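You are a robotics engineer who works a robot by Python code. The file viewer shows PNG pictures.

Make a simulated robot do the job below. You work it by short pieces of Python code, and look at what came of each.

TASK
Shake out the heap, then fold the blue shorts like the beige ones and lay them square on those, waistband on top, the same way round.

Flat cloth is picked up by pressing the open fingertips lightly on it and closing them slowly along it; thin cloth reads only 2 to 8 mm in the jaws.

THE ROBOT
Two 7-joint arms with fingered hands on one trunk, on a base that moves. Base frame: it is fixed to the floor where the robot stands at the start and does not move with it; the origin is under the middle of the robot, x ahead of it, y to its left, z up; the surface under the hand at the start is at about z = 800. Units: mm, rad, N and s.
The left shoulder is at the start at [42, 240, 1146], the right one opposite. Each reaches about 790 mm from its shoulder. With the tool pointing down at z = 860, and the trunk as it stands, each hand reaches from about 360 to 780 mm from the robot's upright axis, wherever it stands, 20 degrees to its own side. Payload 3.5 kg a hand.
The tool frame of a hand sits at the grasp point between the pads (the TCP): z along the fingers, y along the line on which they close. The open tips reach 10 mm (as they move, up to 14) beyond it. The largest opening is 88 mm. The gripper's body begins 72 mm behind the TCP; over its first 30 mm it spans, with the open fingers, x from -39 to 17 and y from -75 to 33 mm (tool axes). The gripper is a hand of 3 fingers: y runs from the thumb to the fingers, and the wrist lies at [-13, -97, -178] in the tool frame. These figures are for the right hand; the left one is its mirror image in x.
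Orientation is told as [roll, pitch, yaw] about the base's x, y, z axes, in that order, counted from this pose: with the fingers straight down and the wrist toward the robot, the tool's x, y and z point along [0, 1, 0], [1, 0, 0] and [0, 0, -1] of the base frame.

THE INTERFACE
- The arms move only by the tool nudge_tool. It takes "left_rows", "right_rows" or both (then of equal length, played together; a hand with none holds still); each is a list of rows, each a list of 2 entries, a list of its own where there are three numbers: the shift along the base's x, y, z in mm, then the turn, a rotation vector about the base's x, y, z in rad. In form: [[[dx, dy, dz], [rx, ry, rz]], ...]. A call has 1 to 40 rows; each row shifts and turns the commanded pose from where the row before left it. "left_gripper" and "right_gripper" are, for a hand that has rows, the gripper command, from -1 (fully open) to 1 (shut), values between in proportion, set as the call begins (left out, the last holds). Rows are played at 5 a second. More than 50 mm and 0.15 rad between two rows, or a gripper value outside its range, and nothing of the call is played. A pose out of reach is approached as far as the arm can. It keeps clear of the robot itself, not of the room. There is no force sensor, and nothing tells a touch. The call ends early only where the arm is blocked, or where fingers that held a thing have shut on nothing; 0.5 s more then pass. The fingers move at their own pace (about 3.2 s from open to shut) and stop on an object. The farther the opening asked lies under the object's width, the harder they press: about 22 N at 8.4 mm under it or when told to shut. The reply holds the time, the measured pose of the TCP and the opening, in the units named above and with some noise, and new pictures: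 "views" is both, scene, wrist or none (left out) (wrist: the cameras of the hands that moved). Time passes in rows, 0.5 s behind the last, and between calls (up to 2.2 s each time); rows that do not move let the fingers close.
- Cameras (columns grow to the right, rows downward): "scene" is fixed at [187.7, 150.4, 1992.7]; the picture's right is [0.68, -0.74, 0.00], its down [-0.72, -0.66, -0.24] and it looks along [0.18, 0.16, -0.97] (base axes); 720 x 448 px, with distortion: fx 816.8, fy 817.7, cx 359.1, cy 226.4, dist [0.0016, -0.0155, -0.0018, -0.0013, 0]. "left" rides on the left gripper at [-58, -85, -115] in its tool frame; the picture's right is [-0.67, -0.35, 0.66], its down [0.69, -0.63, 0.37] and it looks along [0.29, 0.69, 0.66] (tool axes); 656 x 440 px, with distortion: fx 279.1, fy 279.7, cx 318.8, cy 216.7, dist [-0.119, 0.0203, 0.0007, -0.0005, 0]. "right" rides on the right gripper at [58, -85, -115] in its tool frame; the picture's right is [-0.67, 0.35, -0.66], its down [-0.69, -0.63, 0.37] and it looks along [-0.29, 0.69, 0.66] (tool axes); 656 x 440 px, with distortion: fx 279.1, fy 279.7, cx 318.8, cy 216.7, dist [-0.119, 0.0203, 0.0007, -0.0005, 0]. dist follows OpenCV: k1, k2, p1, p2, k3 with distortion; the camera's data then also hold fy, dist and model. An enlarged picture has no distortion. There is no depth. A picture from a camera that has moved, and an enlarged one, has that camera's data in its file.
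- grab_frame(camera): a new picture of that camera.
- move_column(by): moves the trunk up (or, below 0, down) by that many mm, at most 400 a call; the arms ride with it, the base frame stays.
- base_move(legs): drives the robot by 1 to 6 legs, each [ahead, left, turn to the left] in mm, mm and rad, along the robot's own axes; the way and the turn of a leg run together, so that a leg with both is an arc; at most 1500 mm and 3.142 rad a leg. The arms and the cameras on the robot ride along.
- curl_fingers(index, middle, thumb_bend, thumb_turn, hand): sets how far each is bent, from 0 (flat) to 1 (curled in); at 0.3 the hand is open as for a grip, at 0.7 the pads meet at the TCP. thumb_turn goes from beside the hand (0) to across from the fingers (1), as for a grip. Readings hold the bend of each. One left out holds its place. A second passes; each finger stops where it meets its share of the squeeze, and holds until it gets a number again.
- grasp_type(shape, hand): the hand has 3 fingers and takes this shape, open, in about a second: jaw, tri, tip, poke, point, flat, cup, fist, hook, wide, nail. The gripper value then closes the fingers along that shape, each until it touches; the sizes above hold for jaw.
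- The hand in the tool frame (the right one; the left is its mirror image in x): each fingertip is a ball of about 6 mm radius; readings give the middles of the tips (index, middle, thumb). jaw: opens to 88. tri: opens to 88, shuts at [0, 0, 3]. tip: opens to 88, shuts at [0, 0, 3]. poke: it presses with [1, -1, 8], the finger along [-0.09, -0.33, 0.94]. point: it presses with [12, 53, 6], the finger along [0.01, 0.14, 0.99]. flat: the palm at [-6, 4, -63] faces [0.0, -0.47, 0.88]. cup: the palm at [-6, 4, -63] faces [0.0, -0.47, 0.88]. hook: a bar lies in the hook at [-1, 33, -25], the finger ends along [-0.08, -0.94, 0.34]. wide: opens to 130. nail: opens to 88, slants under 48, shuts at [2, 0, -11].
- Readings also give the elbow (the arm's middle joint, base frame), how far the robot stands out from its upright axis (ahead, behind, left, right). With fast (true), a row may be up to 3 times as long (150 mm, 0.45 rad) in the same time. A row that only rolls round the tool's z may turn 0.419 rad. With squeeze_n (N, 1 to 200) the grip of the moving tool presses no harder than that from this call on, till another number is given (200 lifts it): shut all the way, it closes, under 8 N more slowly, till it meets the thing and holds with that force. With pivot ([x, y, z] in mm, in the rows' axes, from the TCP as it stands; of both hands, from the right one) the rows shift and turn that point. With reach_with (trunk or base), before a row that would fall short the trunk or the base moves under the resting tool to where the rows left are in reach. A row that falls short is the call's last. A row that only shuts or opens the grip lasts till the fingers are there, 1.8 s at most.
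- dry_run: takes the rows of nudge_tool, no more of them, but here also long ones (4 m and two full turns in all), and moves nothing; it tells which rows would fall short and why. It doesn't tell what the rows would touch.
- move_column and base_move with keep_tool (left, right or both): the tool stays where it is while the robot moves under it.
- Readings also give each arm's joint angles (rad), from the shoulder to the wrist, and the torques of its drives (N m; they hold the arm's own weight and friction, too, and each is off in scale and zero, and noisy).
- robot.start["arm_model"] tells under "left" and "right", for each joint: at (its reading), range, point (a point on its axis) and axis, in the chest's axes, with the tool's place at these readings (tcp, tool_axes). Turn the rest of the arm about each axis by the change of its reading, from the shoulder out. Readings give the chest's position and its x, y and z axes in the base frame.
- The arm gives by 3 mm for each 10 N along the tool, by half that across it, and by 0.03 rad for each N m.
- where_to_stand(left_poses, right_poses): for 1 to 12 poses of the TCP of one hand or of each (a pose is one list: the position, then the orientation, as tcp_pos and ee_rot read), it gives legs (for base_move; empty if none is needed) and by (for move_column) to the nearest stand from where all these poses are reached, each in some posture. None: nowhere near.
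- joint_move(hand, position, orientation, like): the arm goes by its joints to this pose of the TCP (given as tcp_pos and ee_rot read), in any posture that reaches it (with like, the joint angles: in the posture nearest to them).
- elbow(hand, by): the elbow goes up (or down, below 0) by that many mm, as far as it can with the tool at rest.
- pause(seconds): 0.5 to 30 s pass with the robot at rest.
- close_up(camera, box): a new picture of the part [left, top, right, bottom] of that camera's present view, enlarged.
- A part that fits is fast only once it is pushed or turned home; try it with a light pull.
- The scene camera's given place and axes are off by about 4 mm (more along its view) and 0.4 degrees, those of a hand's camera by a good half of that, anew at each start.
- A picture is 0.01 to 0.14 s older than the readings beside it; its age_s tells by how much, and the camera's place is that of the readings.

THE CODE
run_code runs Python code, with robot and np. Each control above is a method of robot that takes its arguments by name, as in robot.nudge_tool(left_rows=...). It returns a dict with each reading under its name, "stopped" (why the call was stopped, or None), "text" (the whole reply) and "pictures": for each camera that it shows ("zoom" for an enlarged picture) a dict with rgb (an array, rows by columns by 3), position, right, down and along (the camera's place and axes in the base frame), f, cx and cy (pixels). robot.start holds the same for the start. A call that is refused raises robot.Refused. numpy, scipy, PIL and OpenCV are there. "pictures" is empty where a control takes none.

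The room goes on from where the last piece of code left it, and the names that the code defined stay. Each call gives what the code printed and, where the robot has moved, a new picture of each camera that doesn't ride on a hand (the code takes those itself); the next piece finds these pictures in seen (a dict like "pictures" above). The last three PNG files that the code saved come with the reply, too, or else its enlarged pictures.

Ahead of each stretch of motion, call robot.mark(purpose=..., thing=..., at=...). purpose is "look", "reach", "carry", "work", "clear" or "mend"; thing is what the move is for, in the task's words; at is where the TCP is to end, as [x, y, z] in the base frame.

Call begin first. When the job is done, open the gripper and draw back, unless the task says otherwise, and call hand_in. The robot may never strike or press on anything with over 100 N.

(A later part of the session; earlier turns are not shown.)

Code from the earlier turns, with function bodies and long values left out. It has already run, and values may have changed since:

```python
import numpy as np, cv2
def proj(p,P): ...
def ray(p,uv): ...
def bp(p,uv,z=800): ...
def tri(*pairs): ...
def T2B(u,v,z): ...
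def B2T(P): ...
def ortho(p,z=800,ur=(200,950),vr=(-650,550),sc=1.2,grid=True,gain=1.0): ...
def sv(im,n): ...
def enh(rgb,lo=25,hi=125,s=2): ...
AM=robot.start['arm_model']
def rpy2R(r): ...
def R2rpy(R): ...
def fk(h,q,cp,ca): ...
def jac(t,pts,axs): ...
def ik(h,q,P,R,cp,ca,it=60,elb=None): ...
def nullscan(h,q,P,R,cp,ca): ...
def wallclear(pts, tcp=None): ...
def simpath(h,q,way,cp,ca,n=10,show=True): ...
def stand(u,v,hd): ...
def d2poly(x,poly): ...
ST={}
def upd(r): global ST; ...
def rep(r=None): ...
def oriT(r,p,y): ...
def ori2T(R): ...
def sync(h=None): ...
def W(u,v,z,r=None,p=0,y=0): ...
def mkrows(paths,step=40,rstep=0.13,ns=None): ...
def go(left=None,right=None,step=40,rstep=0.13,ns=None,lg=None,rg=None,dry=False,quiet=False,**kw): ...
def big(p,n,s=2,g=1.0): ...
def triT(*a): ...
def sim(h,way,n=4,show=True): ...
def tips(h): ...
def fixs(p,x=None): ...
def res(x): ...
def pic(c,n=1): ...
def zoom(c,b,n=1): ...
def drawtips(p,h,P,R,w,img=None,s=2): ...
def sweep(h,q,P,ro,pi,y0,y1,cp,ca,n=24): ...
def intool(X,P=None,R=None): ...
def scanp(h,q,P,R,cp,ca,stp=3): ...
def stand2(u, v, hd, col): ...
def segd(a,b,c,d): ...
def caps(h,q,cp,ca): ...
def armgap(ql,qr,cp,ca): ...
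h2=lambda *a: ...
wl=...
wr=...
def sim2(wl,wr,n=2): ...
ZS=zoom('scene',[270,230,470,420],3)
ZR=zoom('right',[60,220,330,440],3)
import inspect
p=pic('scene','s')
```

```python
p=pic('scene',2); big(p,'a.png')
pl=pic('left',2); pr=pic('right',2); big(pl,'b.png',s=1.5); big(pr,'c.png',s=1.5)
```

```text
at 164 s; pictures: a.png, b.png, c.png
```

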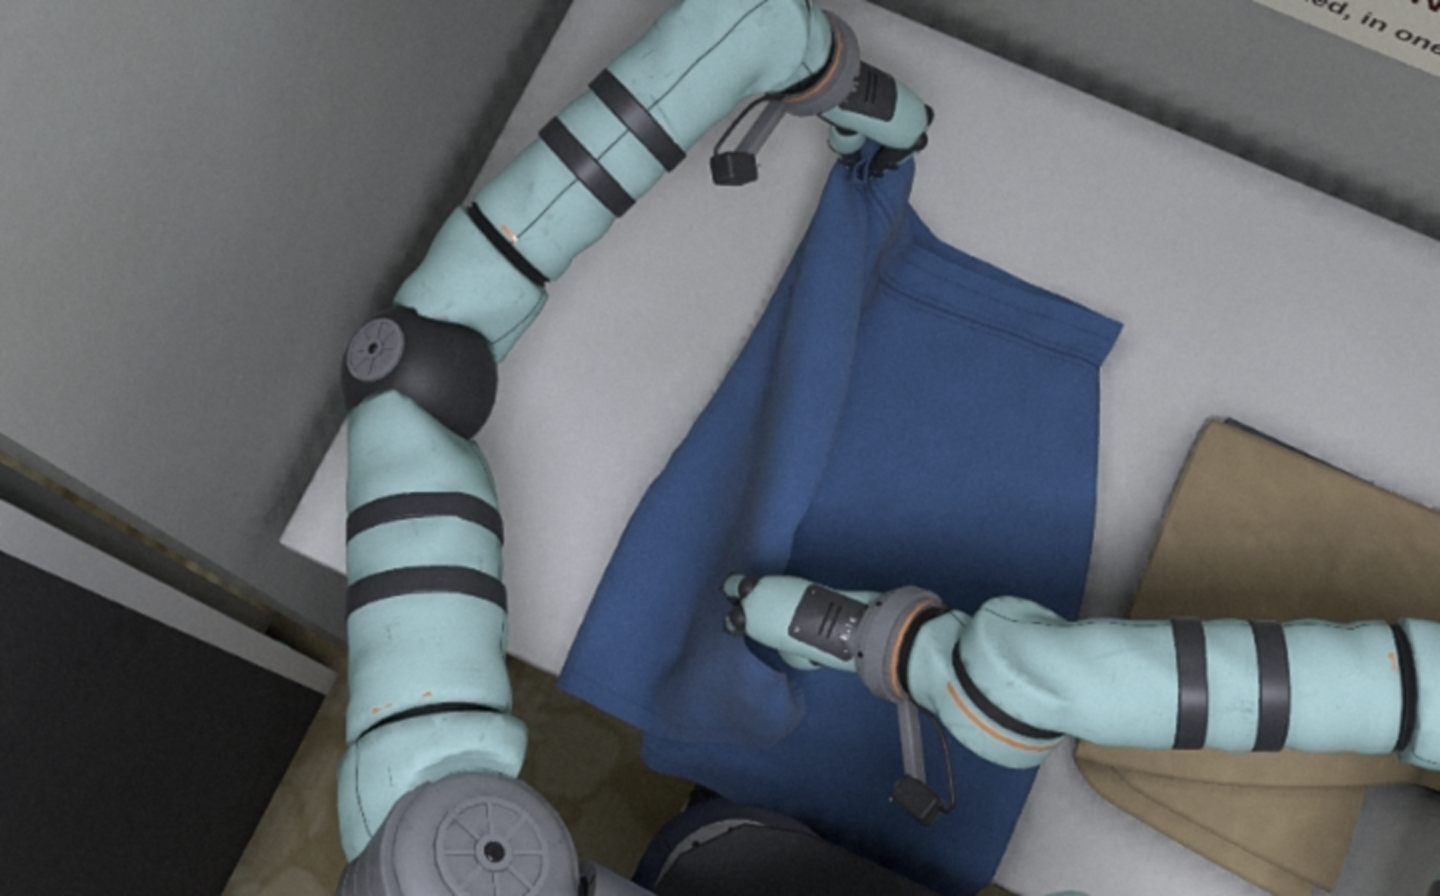

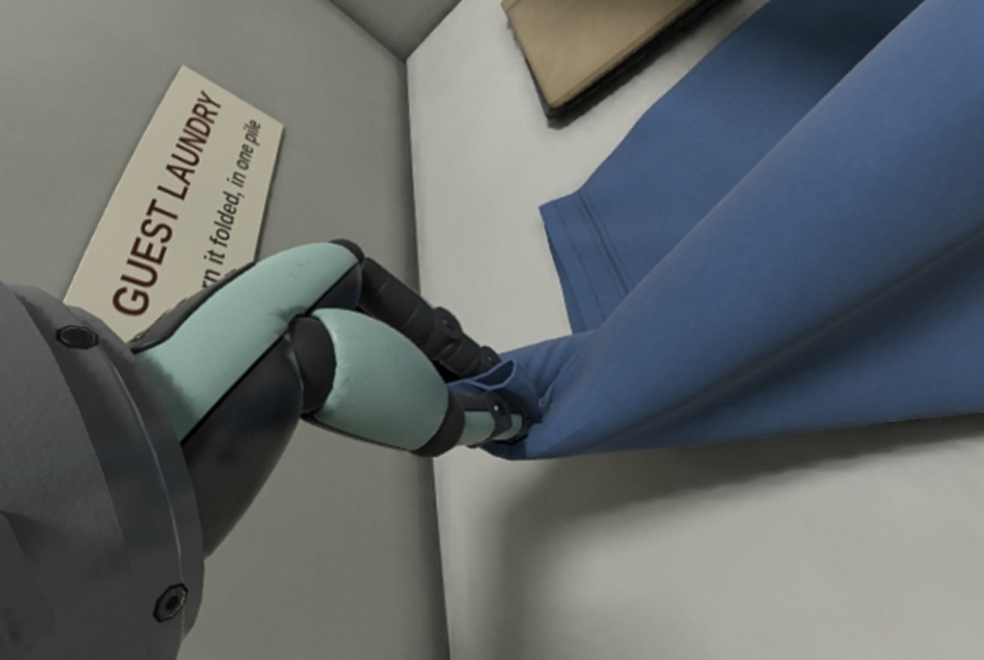

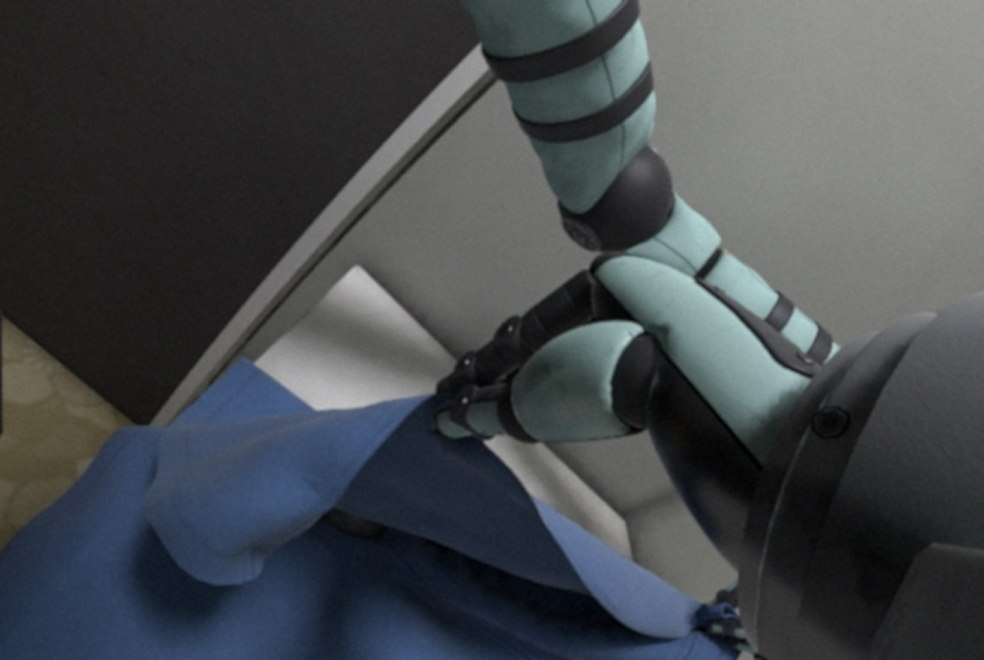

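```python
wl2=[W(700,115,945,0.05,0.08,-1.2),W(702,45,900,0.05,0.1,-1.2),W(702,10,860,0.05,0.1,-1.2),W(702,-2,830,0.05,0.1,-1.2)]
for (pp,yy) in [(-0.35,1.4),(-0.2,1.3),(-0.15,1.2),(-0.1,1.0)]:
    wr2=[W(362,50,975,0,-0.3,1.5),W(358,-30,930,0,(pp-0.3)/2,(yy+1.5)/2),W(356,-68,880,0,pp,yy),W(356,-80,828,0,pp,yy)]
    print(pp,yy); sim2(wl2,wr2,3)
sv(ortho(p,806,ur=(150,800),vr=(-450,500),sc=1.3),'a.png')
```

```text
-0.35 1.4
[ 423.  323. 1076.] [ 442. -367. 1168.] wall 143 193 gap 150 d 345 [ 1.2  0.7 -0.7  1.2  1.9 -1.6 -0.2] [ 1.6  0.8 -1.5  2.4 -2.5  0.7 -2.5]
[ 435.  271. 1058.] [ 392. -456. 1135.] wall 191 104 gap 210 d 353 [ 1.3  0.5 -0.8  1.1  1.8 -1.5 -0.2] [ 1.4  1.1 -1.5  2.5 -2.7  0.6 -2.5]
[ 435.  239. 1043.] [ 347. -495. 1097.] wall 237 65 gap 237 d 355 [ 1.3  0.4 -0.8  1.   1.7 -1.4 -0.2] [ 1.1  1.2 -1.5  2.5 -2.9  0.5 -2.6]
[ 432.  222. 1032.] [ 324. -502. 1059.] wall 264 58 gap 242 d 355 [ 1.2  0.3 -0.8  0.9  1.6 -1.3 -0.3] [ 1.   1.1 -1.5  2.4 -2.9  0.4 -2.7]
-0.2 1.3
[ 423.  323. 1076.] [ 442. -367. 1168.] wall 143 193 gap 150 d 345 [ 1.2  0.7 -0.7  1.2  1.9 -1.6 -0.2] [ 1.6  0.8 -1.5  2.4 -2.5  0.7 -2.5]
[ 435.  271. 1058.] [ 402. -443. 1144.] wall 191 117 gap 208 d 353 [ 1.3  0.5 -0.8  1.1  1.8 -1.5 -0.2] [ 1.4  1.  -1.5  2.5 -2.7  0.7 -2.5]
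[ 435.  239. 1043.] [ 366. -477. 1094.] wall 237 83 gap 218 d 355 [ 1.3  0.4 -0.8  1.   1.7 -1.4 -0.2] [ 1.2  1.1 -1.5  2.5 -2.9  0.8 -2.6]
[ 432.  222. 1032.] [ 325. -491. 1037.] wall 264 69 gap 237 d 355 [ 1.2  0.3 -0.8  0.9  1.6 -1.3 -0.3] [ 0.9  1.1 -1.4  2.5 -2.9  0.8 -2.8]
-0.15 1.2
[ 423.  323. 1076.] [ 442. -367. 1168.] wall 143 193 gap 150 d 345 [ 1.2  0.7 -0.7  1.2  1.9 -1.6 -0.2] [ 1.6  0.8 -1.5  2.4 -2.5  0.7 -2.5]
[ 435.  271. 1058.] [ 406. -437. 1143.] wall 191 123 gap 209 d 353 [ 1.3  0.5 -0.8  1.1  1.8 -1.5 -0.2] [ 1.5  1.  -1.5  2.5 -2.8  0.8 -2.4]
[ 435.  239. 1043.] [ 350. -474. 1045.] wall 237 86 gap 212 d 355 [ 1.3  0.4 -0.8  1.   1.7 -1.4 -0.2] [ 1.   1.  -1.3  2.5 -2.9  1.1 -2.7]
[ 432.  222. 1032.] [ 290. -484.  984.] wall 264 76 gap 238 d 355 [ 1.2  0.3 -0.8  0.9  1.6 -1.3 -0.3] [ 0.7  1.  -1.1  2.5 -2.9  1.1 -3. ]
-0.1 1.0
[ 423.  323. 1076.] [ 442. -367. 1168.] wall 143 193 gap 150 d 345 [ 1.2  0.7 -0.7  1.2  1.9 -1.6 -0.2] [ 1.6  0.8 -1.5  2.4 -2.5  0.7 -2.5]
[ 435.  271. 1058.] [ 410. -430. 1137.] wall 191 130 gap 195 d 353 [ 1.3  0.5 -0.8  1.1  1.8 -1.5 -0.2] [ 1.4  1.  -1.5  2.5 -2.9  1.  -2.4]
[ 435.  239. 1043.] [ 400. -438. 1100.] wall 237 114 gap 227 d 355 [ 1.3  0.4 -0.8  1.   1.7 -1.4 -0.2] [ 1.3  0.9 -1.6  2.5 -2.9  1.3 -2.3]
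[ 432.  222. 1032.] [ 340. -467. 1017.] wall 264 93 gap 264 d 355 [ 1.2  0.3 -0.8  0.9  1.6 -1.3 -0.3] [ 0.9  1.  -1.4  2.5 -2.9  1.3 -2.6]
at 164 s; pictures: a.png
```

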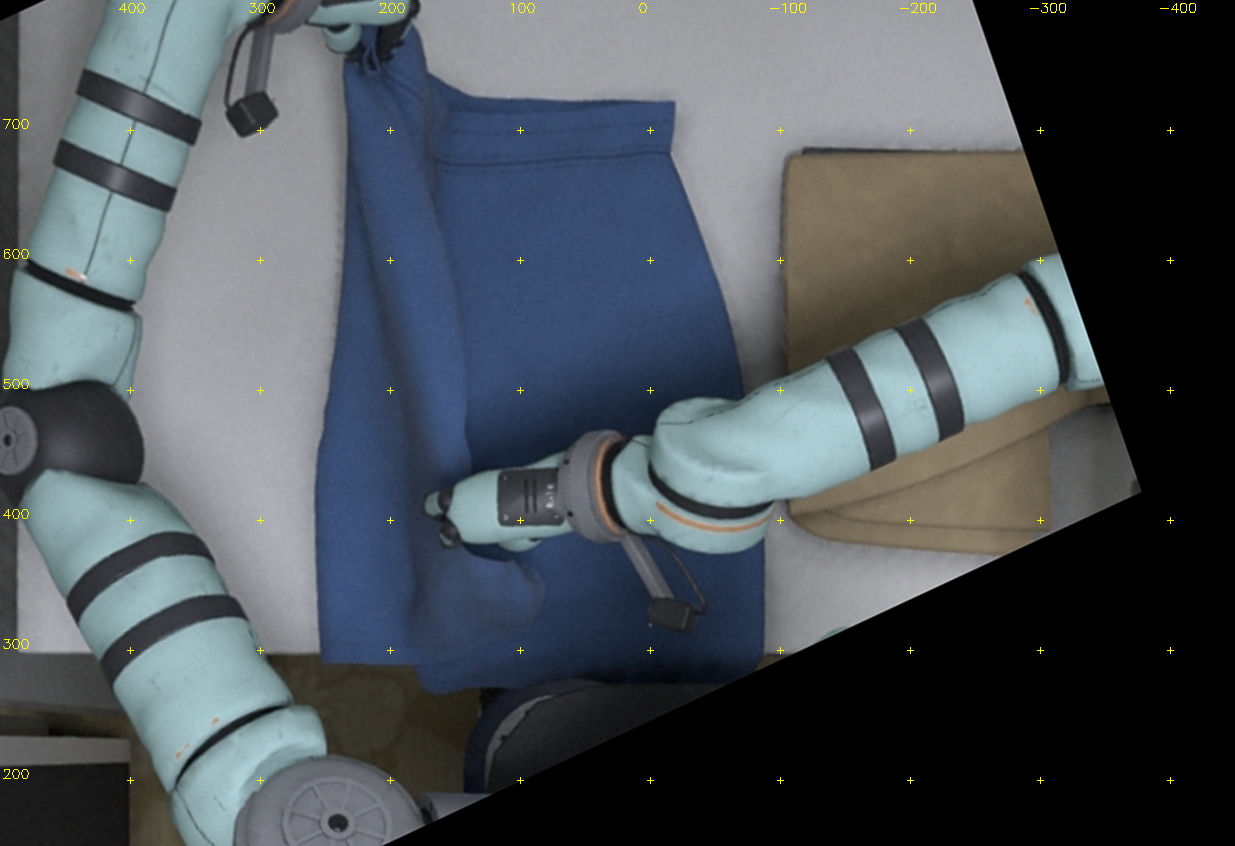

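```python
cp,ca=ST['chest position'],ST['chest axes']
print(np.round(AM['right']['range'],2))
for pose in [W(365,140,985,0,-0.35,1.57),W(356,-80,828,0,-0.35,1.4),W(356,-80,828,0,-0.15,1.3)]:
    q,_=simpath('right',ST['right_joint angles'],[pose],cp,ca,10,False)
    print('--')
    for k,qq,pts in nullscan('right',q,pose[0],pose[1],cp,ca)[::3]:
        print(k,np.round(B2T(pts[3])),round(wallclear(pts)),np.round(qq,2))
```

```text
[[-1.15  2.97]
 [-0.4   2.57]
 [-2.57  2.57]
 [ 0.03  2.51]
 [-2.86  2.86]
 [-2.86  2.86]
 [-3.    3.  ]]
--
-40 [ 441. -285. 1054.] 275 [ 1.33  0.39 -1.13  2.11 -2.46  1.04 -3.  ]
-37 [ 441. -285. 1054.] 275 [ 1.33  0.39 -1.13  2.11 -2.46  1.04 -3.  ]
-34 [ 441. -285. 1054.] 275 [ 1.33  0.39 -1.13  2.11 -2.46  1.04 -3.  ]
-31 [ 441. -285. 1054.] 275 [ 1.33  0.39 -1.13  2.11 -2.46  1.04 -3.  ]
-28 [ 441. -285. 1054.] 275 [ 1.33  0.39 -1.13  2.11 -2.46  1.04 -3.  ]
-25 [ 441. -285. 1054.] 275 [ 1.33  0.39 -1.13  2.11 -2.46  1.04 -3.  ]
-22 [ 441. -285. 1054.] 275 [ 1.33  0.39 -1.13  2.11 -2.46  1.04 -3.  ]
-19 [ 441. -285. 1054.] 275 [ 1.33  0.39 -1.13  2.11 -2.46  1.04 -3.  ]
-16 [ 441. -285. 1054.] 275 [ 1.33  0.39 -1.13  2.11 -2.46  1.04 -3.  ]
-13 [ 441. -285. 1054.] 275 [ 1.33  0.39 -1.13  2.11 -2.46  1.04 -3.  ]
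-10 [ 441. -285. 1054.] 275 [ 1.33  0.39 -1.13  2.11 -2.46  1.04 -3.  ]
-7 [ 441. -285. 1054.] 275 [ 1.33  0.39 -1.13  2.11 -2.46  1.04 -3.  ]
-4 [ 453. -289. 1100.] 271 [ 1.48  0.45 -1.25  2.12 -2.42  0.87 -2.81]
-1 [ 459. -286. 1149.] 274 [ 1.64  0.49 -1.39  2.12 -2.43  0.7  -2.59]
3 [ 456. -274. 1205.] 285 [ 1.83  0.51 -1.56  2.12 -2.54  0.52 -2.25]
6 [ 450. -264. 1237.] 289 [ 1.95  0.51 -1.66  2.12 -2.7   0.43 -1.97]
9 [ 444. -254. 1258.] 292 [ 2.03  0.5  -1.73  2.12 -2.86  0.38 -1.73]
12 [ 444. -254. 1258.] 292 [ 2.03  0.5  -1.73  2.12 -2.86  0.38 -1.73]
15 [ 444. -254. 1258.] 292 [ 2.03  0.5  -1.73  2.12 -2.86  0.38 -1.73]
18 [ 444. -254. 1258.] 292 [ 2.03  0.5  -1.73  2.12 -2.86  0.38 -1.73]
21 [ 444. -254. 1258.] 292 [ 2.03  0.5  -1.73  2.12 -2.86  0.38 -1.73]
24 [ 444. -254. 1258.] 292 [ 2.03  0.5  -1.73  2.12 -2.86  0.38 -1.73]
27 [ 444. -254. 1258.] 292 [ 2.03  0.5  -1.73  2.12 -2.86  0.38 -1.73]
30 [ 444. -254. 1258.] 292 [ 2.03  0.5  -1.73  2.12 -2.86  0.38 -1.73]
33 [ 444. -254. 1258.] 292 [ 2.03  0.5  -1.73  2.12 -2.86  0.38 -1.73]
36 [ 444. -254. 1258.] 292 [ 2.03  0.5  -1.73  2.12 -2.86  0.38 -1.73]
39 [ 444. -254. 1258.] 292 [ 2.03  0.5  -1.73  2.12 -2.86  0.38 -1.73]
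--
-40 [ 302. -507. 1035.] 53 [ 0.8   1.12 -1.34  2.39 -2.64  0.46 -3.  ]
-37 [ 302. -507. 1035.] 53 [ 0.8   1.12 -1.34  2.39 -2.64  0.46 -3.  ]
-34 [ 302. -507. 1035.] 53 [ 0.8   1.12 -1.34  2.39 -2.64  0.46 -3.  ]
-31 [ 302. -507. 1035.] 53 [ 0.8   1.12 -1.34  2.39 -2.64  0.46 -3.  ]
-28 [ 302. -507. 1035.] 53 [ 0.8   1.12 -1.34  2.39 -2.64  0.46 -3.  ]
-25 [ 302. -507. 1035.] 53 [ 0.8   1.12 -1.34  2.39 -2.64  0.46 -3.  ]
-22 [ 302. -507. 1035.] 53 [ 0.8   1.12 -1.34  2.39 -2.64  0.46 -3.  ]
-19 [ 302. -507. 1035.] 53 [ 0.8   1.12 -1.34  2.39 -2.64  0.46 -3.  ]
-16 [ 302. -507. 1035.] 53 [ 0.8   1.12 -1.34  2.39 -2.64  0.46 -3.  ]
-13 [ 302. -507. 1035.] 53 [ 0.8   1.12 -1.34  2.39 -2.64  0.46 -3.  ]
-10 [ 302. -507. 1035.] 53 [ 0.8   1.12 -1.34  2.39 -2.64  0.46 -3.  ]
-7 [ 302. -507. 1035.] 53 [ 0.8   1.12 -1.34  2.39 -2.64  0.46 -3.  ]
-4 [ 302. -507. 1035.] 53 [ 0.8   1.12 -1.34  2.39 -2.64  0.46 -3.  ]
-1 [ 318. -503. 1053.] 57 [ 0.91  1.13 -1.47  2.39 -2.8   0.41 -2.78]
3 [ 324. -502. 1059.] 58 [ 0.95  1.14 -1.52  2.39 -2.86  0.39 -2.69]
6 [ 324. -502. 1059.] 58 [ 0.95  1.14 -1.52  2.39 -2.86  0.39 -2.69]
9 [ 324. -502. 1059.] 58 [ 0.95  1.14 -1.52  2.39 -2.86  0.39 -2.69]
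12 [ 324. -502. 1059.] 58 [ 0.95  1.14 -1.52  2.39 -2.86  0.39 -2.69]
15 [ 324. -502. 1059.] 58 [ 0.95  1.14 -1.52  2.39 -2.86  0.39 -2.69]
18 [ 324. -502. 1059.] 58 [ 0.95  1.14 -1.52  2.39 -2.86  0.39 -2.69]
21 [ 324. -502. 1059.] 58 [ 0.95  1.14 -1.52  2.39 -2.86  0.39 -2.69]
24 [ 324. -502. 1059.] 58 [ 0.95  1.14 -1.52  2.39 -2.86  0.39 -2.69]
27 [ 324. -502. 1059.] 58 [ 0.95  1.14 -1.52  2.39 -2.86  0.39 -2.69]
30 [ 324. -502. 1059.] 58 [ 0.95  1.14 -1.52  2.39 -2.86  0.39 -2.69]
33 [ 324. -502. 1059.] 58 [ 0.95  1.14 -1.52  2.39 -2.86  0.39 -2.69]
36 [ 324. -502. 1059.] 58 [ 0.95  1.14 -1.52  2.39 -2.86  0.39 -2.69]
39 [ 324. -502. 1059.] 58 [ 0.95  1.14 -1.52  2.39 -2.86  0.39 -2.69]
--
-40 [ 313. -487. 1013.] 73 [ 0.79  1.01 -1.25  2.46 -2.78  0.93 -3.  ]
-37 [ 313. -487. 1013.] 73 [ 0.79  1.01 -1.25  2.46 -2.78  0.93 -3.  ]
-34 [ 313. -487. 1013.] 73 [ 0.79  1.01 -1.25  2.46 -2.78  0.93 -3.  ]
-31 [ 313. -487. 1013.] 73 [ 0.79  1.01 -1.25  2.46 -2.78  0.93 -3.  ]
-28 [ 313. -487. 1013.] 73 [ 0.79  1.01 -1.25  2.46 -2.78  0.93 -3.  ]
-25 [ 313. -487. 1013.] 73 [ 0.79  1.01 -1.25  2.46 -2.78  0.93 -3.  ]
-22 [ 313. -487. 1013.] 73 [ 0.79  1.01 -1.25  2.46 -2.78  0.93 -3.  ]
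-19 [ 313. -487. 1013.] 73 [ 0.79  1.01 -1.25  2.46 -2.78  0.93 -3.  ]
-16 [ 313. -487. 1013.] 73 [ 0.79  1.01 -1.25  2.46 -2.78  0.93 -3.  ]
-13 [ 313. -487. 1013.] 73 [ 0.79  1.01 -1.25  2.46 -2.78  0.93 -3.  ]
-10 [ 313. -487. 1013.] 73 [ 0.79  1.01 -1.25  2.46 -2.78  0.93 -3.  ]
-7 [ 313. -487. 1013.] 73 [ 0.79  1.01 -1.25  2.46 -2.78  0.93 -3.  ]
-4 [ 313. -487. 1013.] 73 [ 0.79  1.01 -1.25  2.46 -2.78  0.93 -3.  ]
-1 [ 332. -485. 1036.] 75 [ 0.92  1.04 -1.38  2.46 -2.83  0.86 -2.85]
3 [ 341. -483. 1047.] 77 [ 0.97  1.05 -1.45  2.46 -2.86  0.83 -2.78]
6 [ 341. -483. 1047.] 77 [ 0.97  1.05 -1.45  2.46 -2.86  0.83 -2.78]
9 [ 341. -483. 1047.] 77 [ 0.97  1.05 -1.45  2.46 -2.86  0.83 -2.78]
12 [ 341. -483. 1047.] 77 [ 0.97  1.05 -1.45  2.46 -2.86  0.83 -2.78]
15 [ 341. -483. 1047.] 77 [ 0.97  1.05 -1.45  2.46 -2.86  0.83 -2.78]
18 [ 341. -483. 1047.] 77 [ 0.97  1.05 -1.45  2.46 -2.86  0.83 -2.78]
21 [ 341. -483. 1047.] 77 [ 0.97  1.05 -1.45  2.46 -2.86  0.83 -2.78]
24 [ 341. -483. 1047.] 77 [ 0.97  1.05 -1.45  2.46 -2.86  0.83 -2.78]
27 [ 341. -483. 1047.] 77 [ 0.97  1.05 -1.45  2.46 -2.86  0.83 -2.78]
30 [ 341. -483. 1047.] 77 [ 0.97  1.05 -1.45  2.46 -2.86  0.83 -2.78]
33 [ 341. -483. 1047.] 77 [ 0.97  1.05 -1.45  2.46 -2.86  0.83 -2.78]
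36 [ 341. -483. 1047.] 77 [ 0.97  1.05 -1.45  2.46 -2.86  0.83 -2.78]
39 [ 341. -483. 1047.] 77 [ 0.97  1.05 -1.45  2.46 -2.86  0.83 -2.78]
at 164 s; pictures: none, as the robot has not moved
```

```python
robot.mark(purpose='work',thing='blue shorts',at=T2B(702,-2,830).round().tolist())
wl2=[W(700,115,945,0.05,0.08,-1.2),W(702,42,895,0.05,0.1,-1.2)]
wr2=[W(361,50,975,0,-0.3,1.5),W(356,-35,925,0,-0.22,1.35)]
r=go(left=wl2,right=wr2,step=25)
p=pic('scene',2); sv(ortho(p,806,ur=(200,800),vr=(-300,400),sc=1.8),'a.png')
pl=pic('left',2); pr=pic('right',2); big(pl,'b.png',s=1.5); big(pr,'c.png',s=1.5,g=1.3)
```

```text
resync left [-7.2 15.  13.8]
resync right [-6.6 27.  18. ]
left tcp [699.5  58.5 908.8] rot [ 0.054  0.099 -0.906] w 0.0 elb [ 429.  286. 1062.] clr 214 q [ 1.25  0.57 -0.76  1.14  1.77 -1.49 -0.15]
right tcp [357.6  -7.3 943. ] rot [ 0.007 -0.248  1.697] w 0.0 elb [ 381. -423. 1029.] clr 136 q [ 1.03  0.8  -1.04  2.52 -2.59  1.18 -3.  ]
t 165.7 base [ 78. -29.] 0.303 chest [  96.  -30. 1147.]
['right hand out of reach, approached as far as the arm can: row 7 (row 7: joint 4, 7 at its end (1 is at the shoulder); short by 9.0 mm and 0.017 rad)', "left joints allow a turn about the tool's z of: [0.524, -2.618]", "right joints allow a turn about the tool's z of: [0.0, -0.349]"]
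at 166 s; pictures: scene, a.png, b.png, c.png
```

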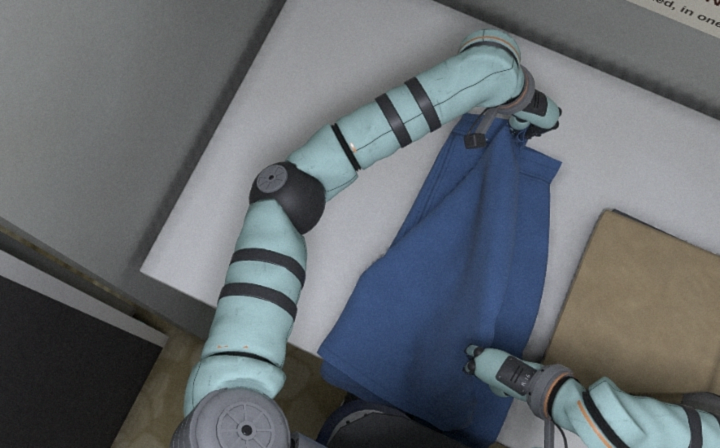

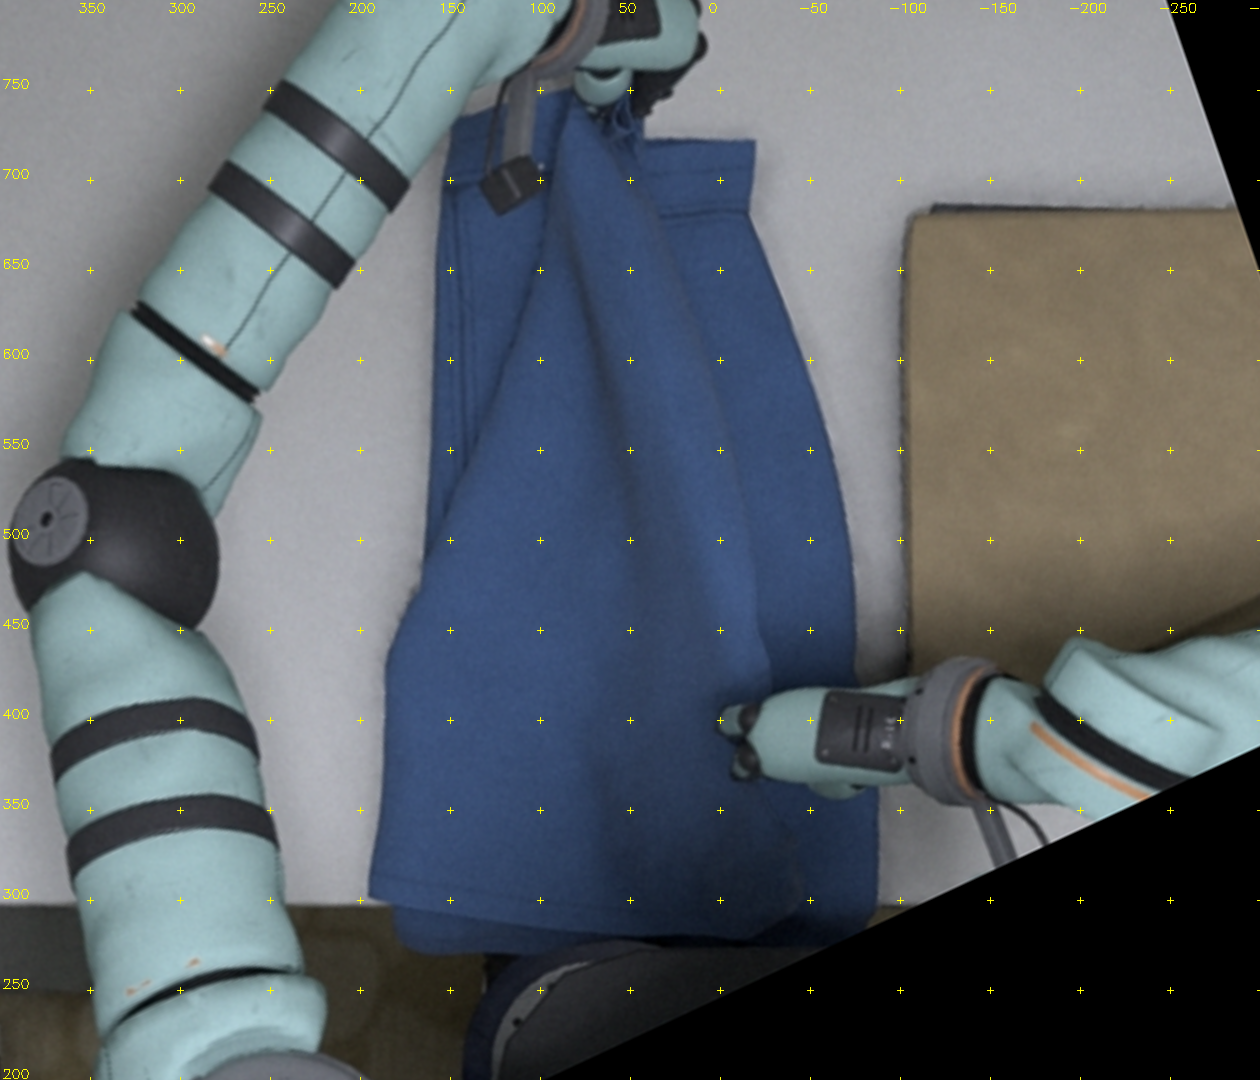

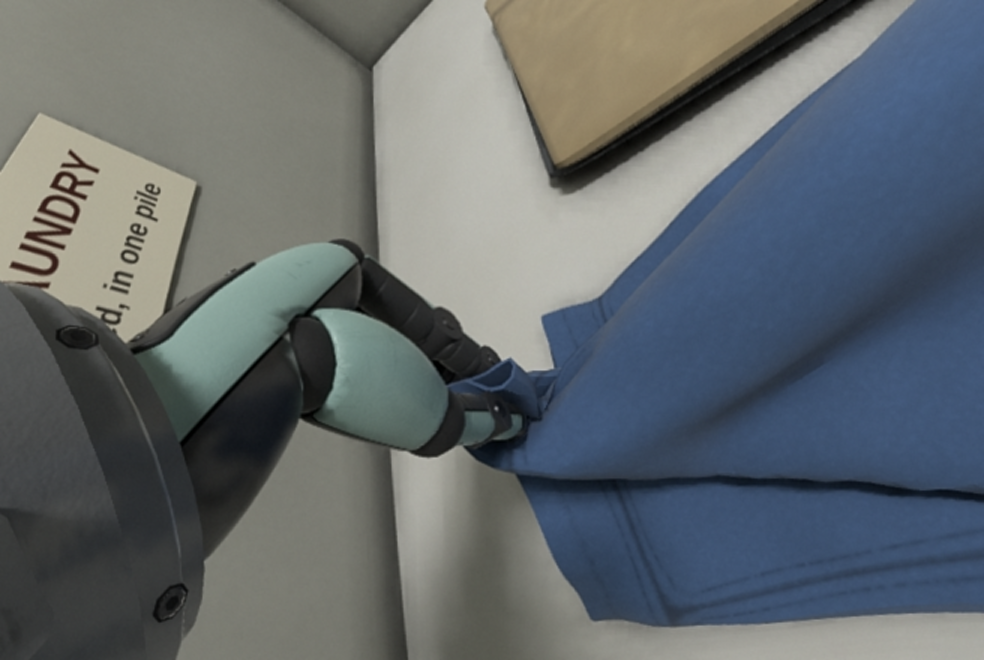

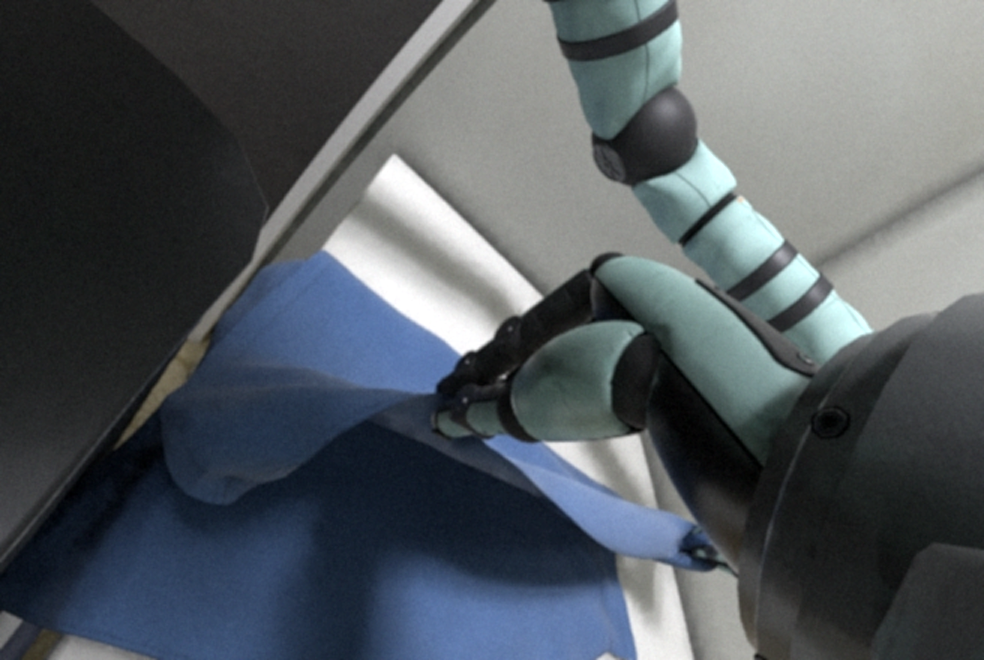

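```python
z1=zoom('scene',[400,80,580,220],3); sv(enh(z1['rgb'],20,150,1),'a.png')
z2=zoom('left',[270,180,520,430],3); sv(enh(z2['rgb'],20,170,1),'b.png')
print(z1['rgb'].shape,z2['rgb'].shape)
```

```text
(450, 720, 3) (444, 656, 3)
at 166 s; pictures: a.png, b.png
```

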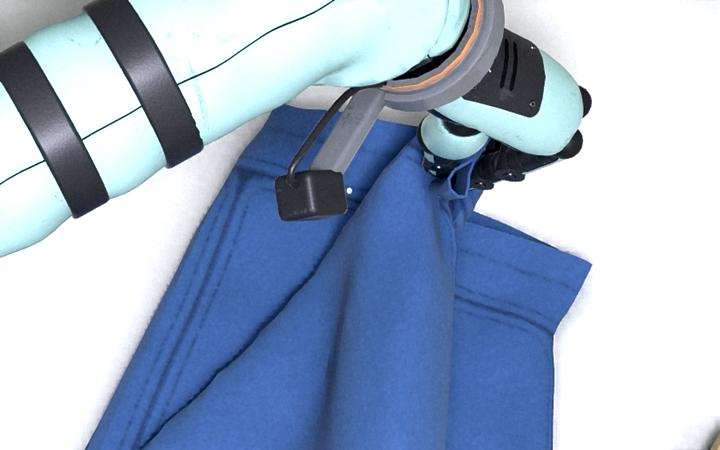

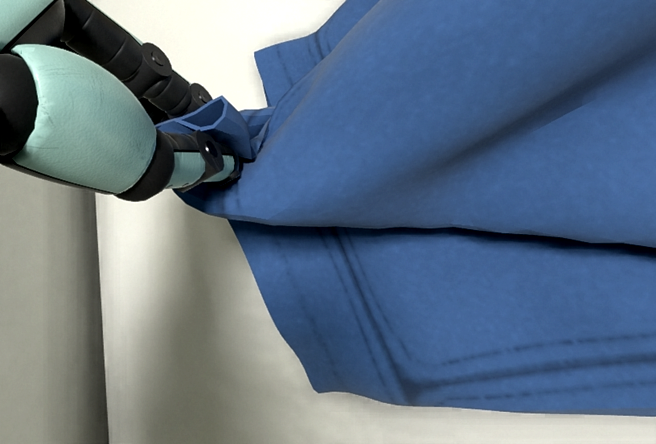

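```python
print('seam/wb',triT((z1,(238,172)),(z2,(408,388))))
print('fold top corner',triT((z1,(274,106)),(z2,(315,392))))
print('right corner',triT((z1,(591,263)),(z2,(255,52))))
print('right wb low',triT((z1,(553,335)),(z2,(316,33))))
print('opening tip',triT((z1,(470,160)),(z2,(222,98))))
print(np.round([B2T(t) for t in tips('left')],1))
```

```text
seam/wb (array([693.5, 151. , 810. ]), [1.6, 1.6])
fold top corner (array([718.2, 146. , 841.4]), [1.5, 1.5])
right corner (array([720.5, -19.1, 811.7]), [0.6, 0.6])
right wb low (array([684.1, -17.3, 800.9]), [0.9, 0.9])
opening tip (array([690.2,  53.1, 919.1]), [6.7, 6.7])
[[693.9  55.2 905.4]
 [707.7  59.4 904.6]
 [696.2  67.2 905.9]]
at 166 s; pictures: none, as the robot has not moved
```

```python
cp,ca=ST['chest position'],ST['chest axes']
for P in [(368,-7,935),(362,-55,895),(358,-75,850),(357,-78,826)]:
    print(P)
    for pp,yy,rr in [(-0.25,1.4,0),(-0.35,1.3,0),(-0.35,1.1,0),(-0.2,1.1,0),(-0.2,1.3,0),(-0.2,1.3,0.2),(-0.2,1.3,-0.2),(-0.2,1.5,0.2),(-0.2,1.5,-0.2),(-0.1,1.5,-0.2),(-0.1,1.5,0.2)]:
        w=W(*P,rr,pp,yy)
        q,e,pts=ik('right',ST['right_joint angles'],w[0],w[1],cp,ca,200)
        print('  ',(rr,pp,yy),round(e,3),np.round(B2T(pts[3])),round(wallclear(pts)),np.round(q,2))
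```

```text
(368, -7, 935)
   (0, -0.25, 1.4) 0.0 [ 384. -427. 1033.] 133 [ 1.05  0.82 -1.09  2.47 -2.57  1.11 -3.  ]
   (0, -0.35, 1.3) 0.021 [ 355. -435.  997.] 125 [ 0.89  0.8  -1.02  2.51 -2.76  1.13 -2.95]
   (0, -0.35, 1.1) 0.36 [ 389. -423. 1041.] 137 [ 1.1   0.82 -1.26  2.51 -2.86  1.28 -2.49]
   (0, -0.2, 1.1) 0.143 [ 426. -396. 1108.] 164 [ 1.39  0.8  -1.41  2.51 -2.86  1.29 -2.35]
   (0, -0.2, 1.3) 0.0 [ 389. -413. 1026.] 147 [ 1.06  0.76 -1.08  2.49 -2.71  1.29 -2.93]
   (0.2, -0.2, 1.3) 0.0 [ 380. -425. 1024.] 135 [ 1.02  0.8  -1.01  2.4  -2.38  1.13 -3.  ]
   (-0.2, -0.2, 1.3) 0.238 [ 435. -382. 1131.] 178 [ 1.49  0.78 -1.51  2.51 -2.86  1.28 -2.46]
   (0.2, -0.2, 1.5) 0.0 [ 419. -417. 1157.] 143 [ 1.53  0.93 -1.52  2.31 -1.91  0.54 -3.  ]
   (-0.2, -0.2, 1.5) 0.018 [ 402. -413. 1056.] 147 [ 1.17  0.8  -1.2   2.51 -2.76  1.2  -3.  ]
   (-0.2, -0.1, 1.5) 0.0 [ 420. -393. 1077.] 167 [ 1.28  0.76 -1.24  2.5  -2.71  1.3  -3.  ]
   (0.2, -0.1, 1.5) 0.0 [ 427. -402. 1165.] 158 [ 1.58  0.89 -1.51  2.29 -1.9   0.66 -3.  ]
(362, -55, 895)
   (0, -0.25, 1.4) 0.0 [ 345. -480. 1049.] 80 [ 0.97  1.03 -1.2   2.51 -2.55  0.85 -3.  ]
   (0, -0.35, 1.3) 0.069 [ 304. -490. 1006.] 70 [ 0.73  1.   -1.05  2.51 -2.7   0.87 -3.  ]
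   (0, -0.35, 1.1) 0.26 [ 262. -469.  946.] 91 [ 0.5   0.84 -0.9   2.51 -2.86  1.19 -3.  ]
   (0, -0.2, 1.1) 0.231 [ 342. -461. 1011.] 99 [ 0.88  0.91 -1.15  2.51 -2.86  1.29 -2.75]
   (0, -0.2, 1.3) 0.061 [ 338. -470. 1018.] 90 [ 0.87  0.95 -1.09  2.51 -2.7   1.1  -3.  ]
   (0.2, -0.2, 1.3) 0.0 [ 349. -478. 1052.] 82 [ 0.99  1.02 -1.17  2.44 -2.31  0.84 -3.  ]
   (-0.2, -0.2, 1.3) 0.331 [ 353. -457. 1022.] 103 [ 0.94  0.91 -1.24  2.51 -2.86  1.29 -2.9 ]
   (0.2, -0.2, 1.5) 0.0 [ 404. -438. 1184.] 122 [ 1.63  1.04 -1.84  2.34 -1.9   0.26 -3.  ]
   (-0.2, -0.2, 1.5) 0.136 [ 360. -469. 1057.] 91 [ 1.05  1.   -1.3   2.51 -2.8   0.98 -3.  ]
   (-0.2, -0.1, 1.5) 0.115 [ 383. -450. 1072.] 110 [ 1.16  0.95 -1.34  2.51 -2.78  1.11 -3.  ]
   (0.2, -0.1, 1.5) 0.0 [ 410. -429. 1184.] 131 [ 1.64  1.   -1.78  2.34 -1.91  0.42 -3.  ]
(358, -75, 850)
   (0, -0.25, 1.4) 0.0 [ 325. -496. 1045.] 64 [ 0.9   1.08 -1.32  2.45 -2.62  0.69 -3.  ]
   (0, -0.35, 1.3) 0.0 [ 279. -507. 1008.] 53 [ 0.65  1.07 -1.14  2.47 -2.74  0.67 -3.  ]
   (0, -0.35, 1.1) 0.196 [ 222. -490.  948.] 77 [ 0.36  0.92 -0.92  2.51 -2.86  0.96 -3.  ]
   (0, -0.2, 1.1) 0.198 [ 269. -478.  960.] 82 [ 0.54  0.9  -1.01  2.51 -2.86  1.21 -3.  ]
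   (0, -0.2, 1.3) 0.0 [ 312. -490. 1015.] 70 [ 0.78  1.02 -1.19  2.49 -2.75  0.92 -3.  ]
   (0.2, -0.2, 1.3) 0.0 [ 335. -492. 1055.] 68 [ 0.96  1.08 -1.33  2.39 -2.34  0.65 -3.  ]
   (-0.2, -0.2, 1.3) 0.36 [ 299. -481.  987.] 79 [ 0.7   0.95 -1.19  2.51 -2.86  1.17 -3.  ]
   (0.2, -0.2, 1.5) 0.0 [ 400. -445. 1159.] 115 [ 1.54  1.03 -1.93  2.3  -2.    0.18 -3.  ]
   (-0.2, -0.2, 1.5) 0.05 [ 333. -488. 1042.] 72 [ 0.93  1.05 -1.38  2.51 -2.86  0.84 -3.  ]
   (-0.2, -0.1, 1.5) 0.042 [ 358. -470. 1053.] 90 [ 1.04  1.   -1.44  2.51 -2.86  0.99 -3.  ]
   (0.2, -0.1, 1.5) 0.0 [ 405. -438. 1158.] 122 [ 1.54  1.01 -1.86  2.3  -2.02  0.35 -3.  ]
(357, -78, 826)
   (0, -0.25, 1.4) 0.0 [ 319. -495. 1036.] 65 [ 0.87  1.07 -1.36  2.4  -2.66  0.63 -3.  ]
   (0, -0.35, 1.3) 0.0 [ 273. -506. 1002.] 54 [ 0.62  1.06 -1.19  2.41 -2.76  0.6  -3.  ]
   (0, -0.35, 1.1) 0.214 [ 210. -491.  945.] 82 [ 0.32  0.92 -0.95  2.48 -2.86  0.87 -3.  ]
   (0, -0.2, 1.1) 0.239 [ 255. -481.  954.] 79 [ 0.49  0.9  -1.03  2.5  -2.86  1.12 -3.  ]
   (0, -0.2, 1.3) 0.0 [ 304. -491. 1008.] 69 [ 0.75  1.02 -1.24  2.44 -2.78  0.85 -3.  ]
   (0.2, -0.2, 1.3) 0.0 [ 333. -491. 1048.] 69 [ 0.94  1.07 -1.39  2.34 -2.37  0.59 -3.  ]
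   (-0.2, -0.2, 1.3) 0.408 [ 285. -483.  978.] 77 [ 0.64  0.95 -1.2   2.51 -2.86  1.1  -3.  ]
   (0.2, -0.2, 1.5) 0.0 [ 400. -445. 1140.] 115 [ 1.47  1.01 -1.93  2.25 -2.06  0.16 -3.  ]
   (-0.2, -0.2, 1.5) 0.113 [ 322. -489. 1028.] 71 [ 0.87  1.04 -1.39  2.46 -2.86  0.79 -3.  ]
   (-0.2, -0.1, 1.5) 0.115 [ 348. -473. 1039.] 87 [ 0.98  0.99 -1.46  2.48 -2.86  0.94 -3.  ]
   (0.2, -0.1, 1.5) 0.0 [ 405. -439. 1139.] 121 [ 1.47  0.99 -1.87  2.26 -2.08  0.34 -3.  ]
at 166 s; pictures: none, as the robot has not moved
```

```python
robot.mark(purpose='mend',thing='blue shorts',at=T2B(698,122,880).round().tolist())
wl2=[W(697,122,885,0.05,0.1,-1.2)]
wr2=[W(368,-8,932,0.12,-0.2,1.42)]
go(left=wl2,right=wr2,step=20,dry=True)
r=go(left=wl2,right=wr2,step=15)
p=pic('scene',2); sv(ortho(p,812,ur=(200,800),vr=(-300,400),sc=1.8),'a.png')
pl=pic('left',2); pr=pic('right',2); big(pl,'b.png',s=1.5); big(pr,'c.png',s=1.5,g=1.3)
```

```text
4 rows: every row is in reach
left tcp [697.  121.8 884.6] rot [ 0.047  0.096 -0.899] w 0.0 elb [ 411.  323. 1048.] clr 177 q [ 1.15  0.67 -0.71  1.16  1.81 -1.48 -0.27]
right tcp [369.4  -6.9 932. ] rot [ 0.119 -0.201  1.717] w 0.0 elb [ 394. -427. 1067.] clr 132 q [ 1.17  0.86 -1.16  2.4  -2.3   0.97 -3.01]
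t 167.5 base [ 78. -29.] 0.301 chest [  97.  -30. 1147.]
["left joints allow a turn about the tool's z of: [0.698, -2.793]", "right joints allow a turn about the tool's z of: [0.349, 0.0]"]
at 168 s; pictures: scene, a.png, b.png, c.png
```

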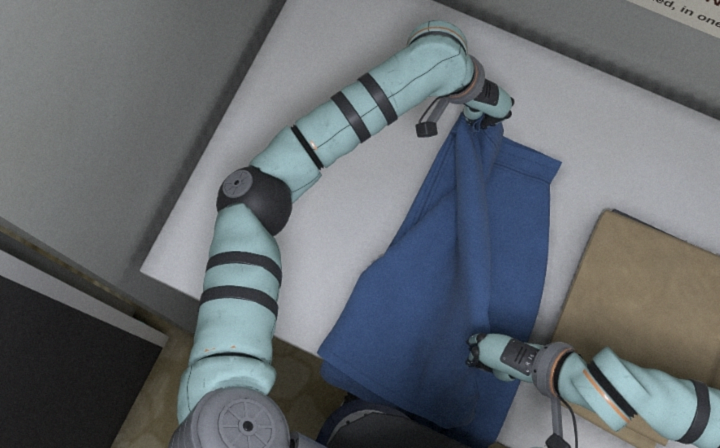

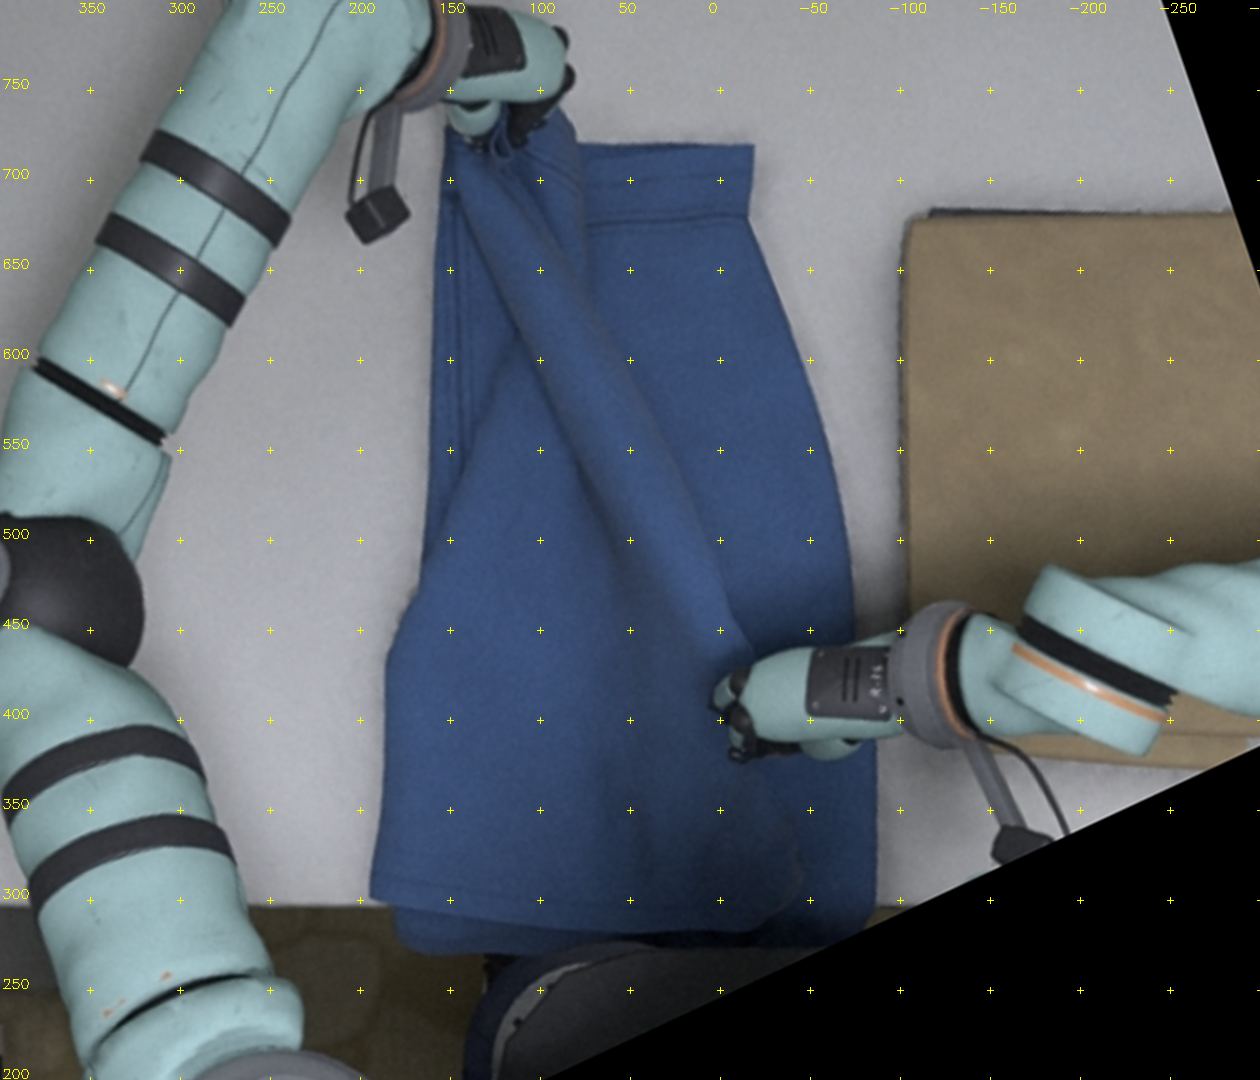

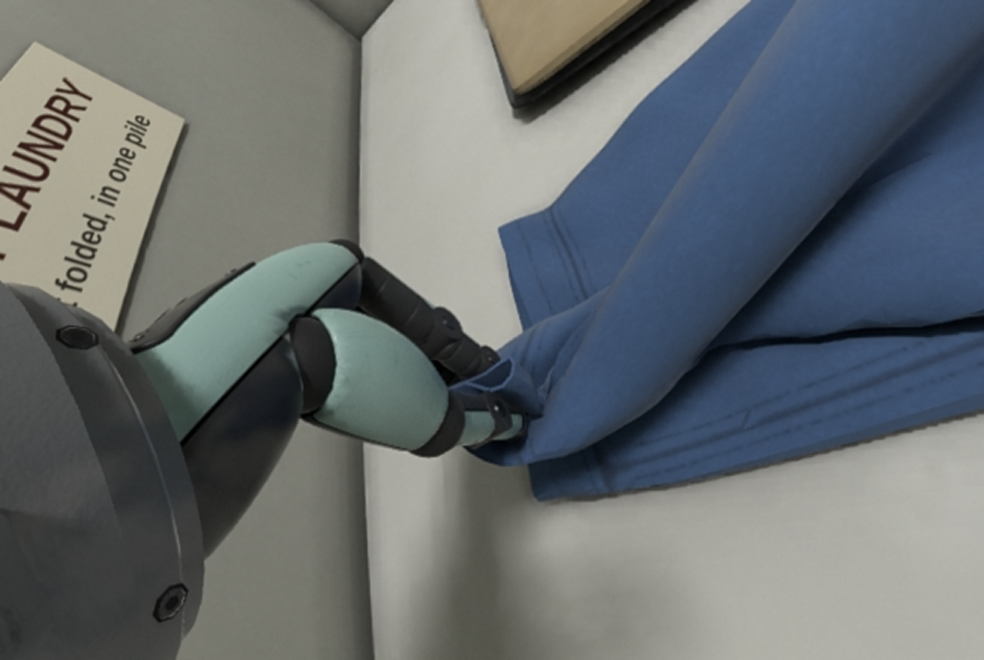

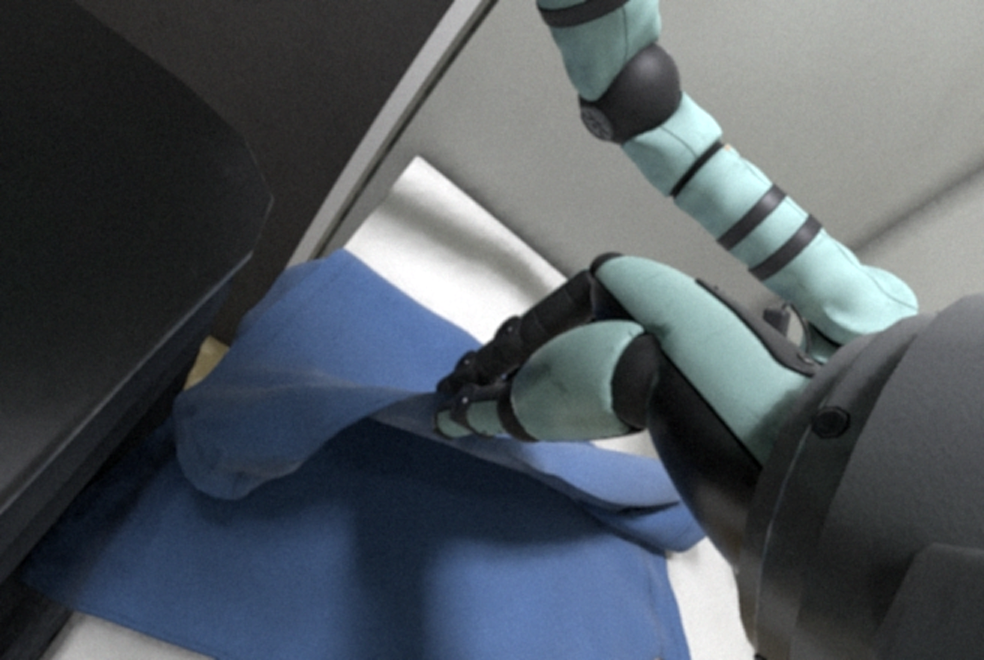

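```python
wl2=[W(698,190,918,0.05,0.05,-1.2),W(700,278,922,0.05,0.05,-1.2)]
wr2=[W(368,100,985,0.05,-0.3,1.5),W(366,222,1000,0,-0.35,1.57)]
sim2(wl2,wr2,4)
go(left=wl2,right=wr2,step=30,dry=True);
```

```text
[ 398.  358. 1061.] [ 442. -322. 1073.] wall 140 158 gap 126 d 349 [ 1.1  0.8 -0.6  1.2  2.  -1.6 -0.4] [ 1.4  0.5 -1.1  2.2 -2.4  1.  -2.9]
[ 387.  381. 1073.] [ 443. -205. 1083.] wall 107 269 gap 36 d 348 [ 1.1  0.9 -0.5  1.   2.1 -1.7 -0.6] [ 1.5  0.2 -1.2  1.8 -2.4  1.  -3. ]
10 rows: every row is in reach
at 168 s; pictures: scene
```

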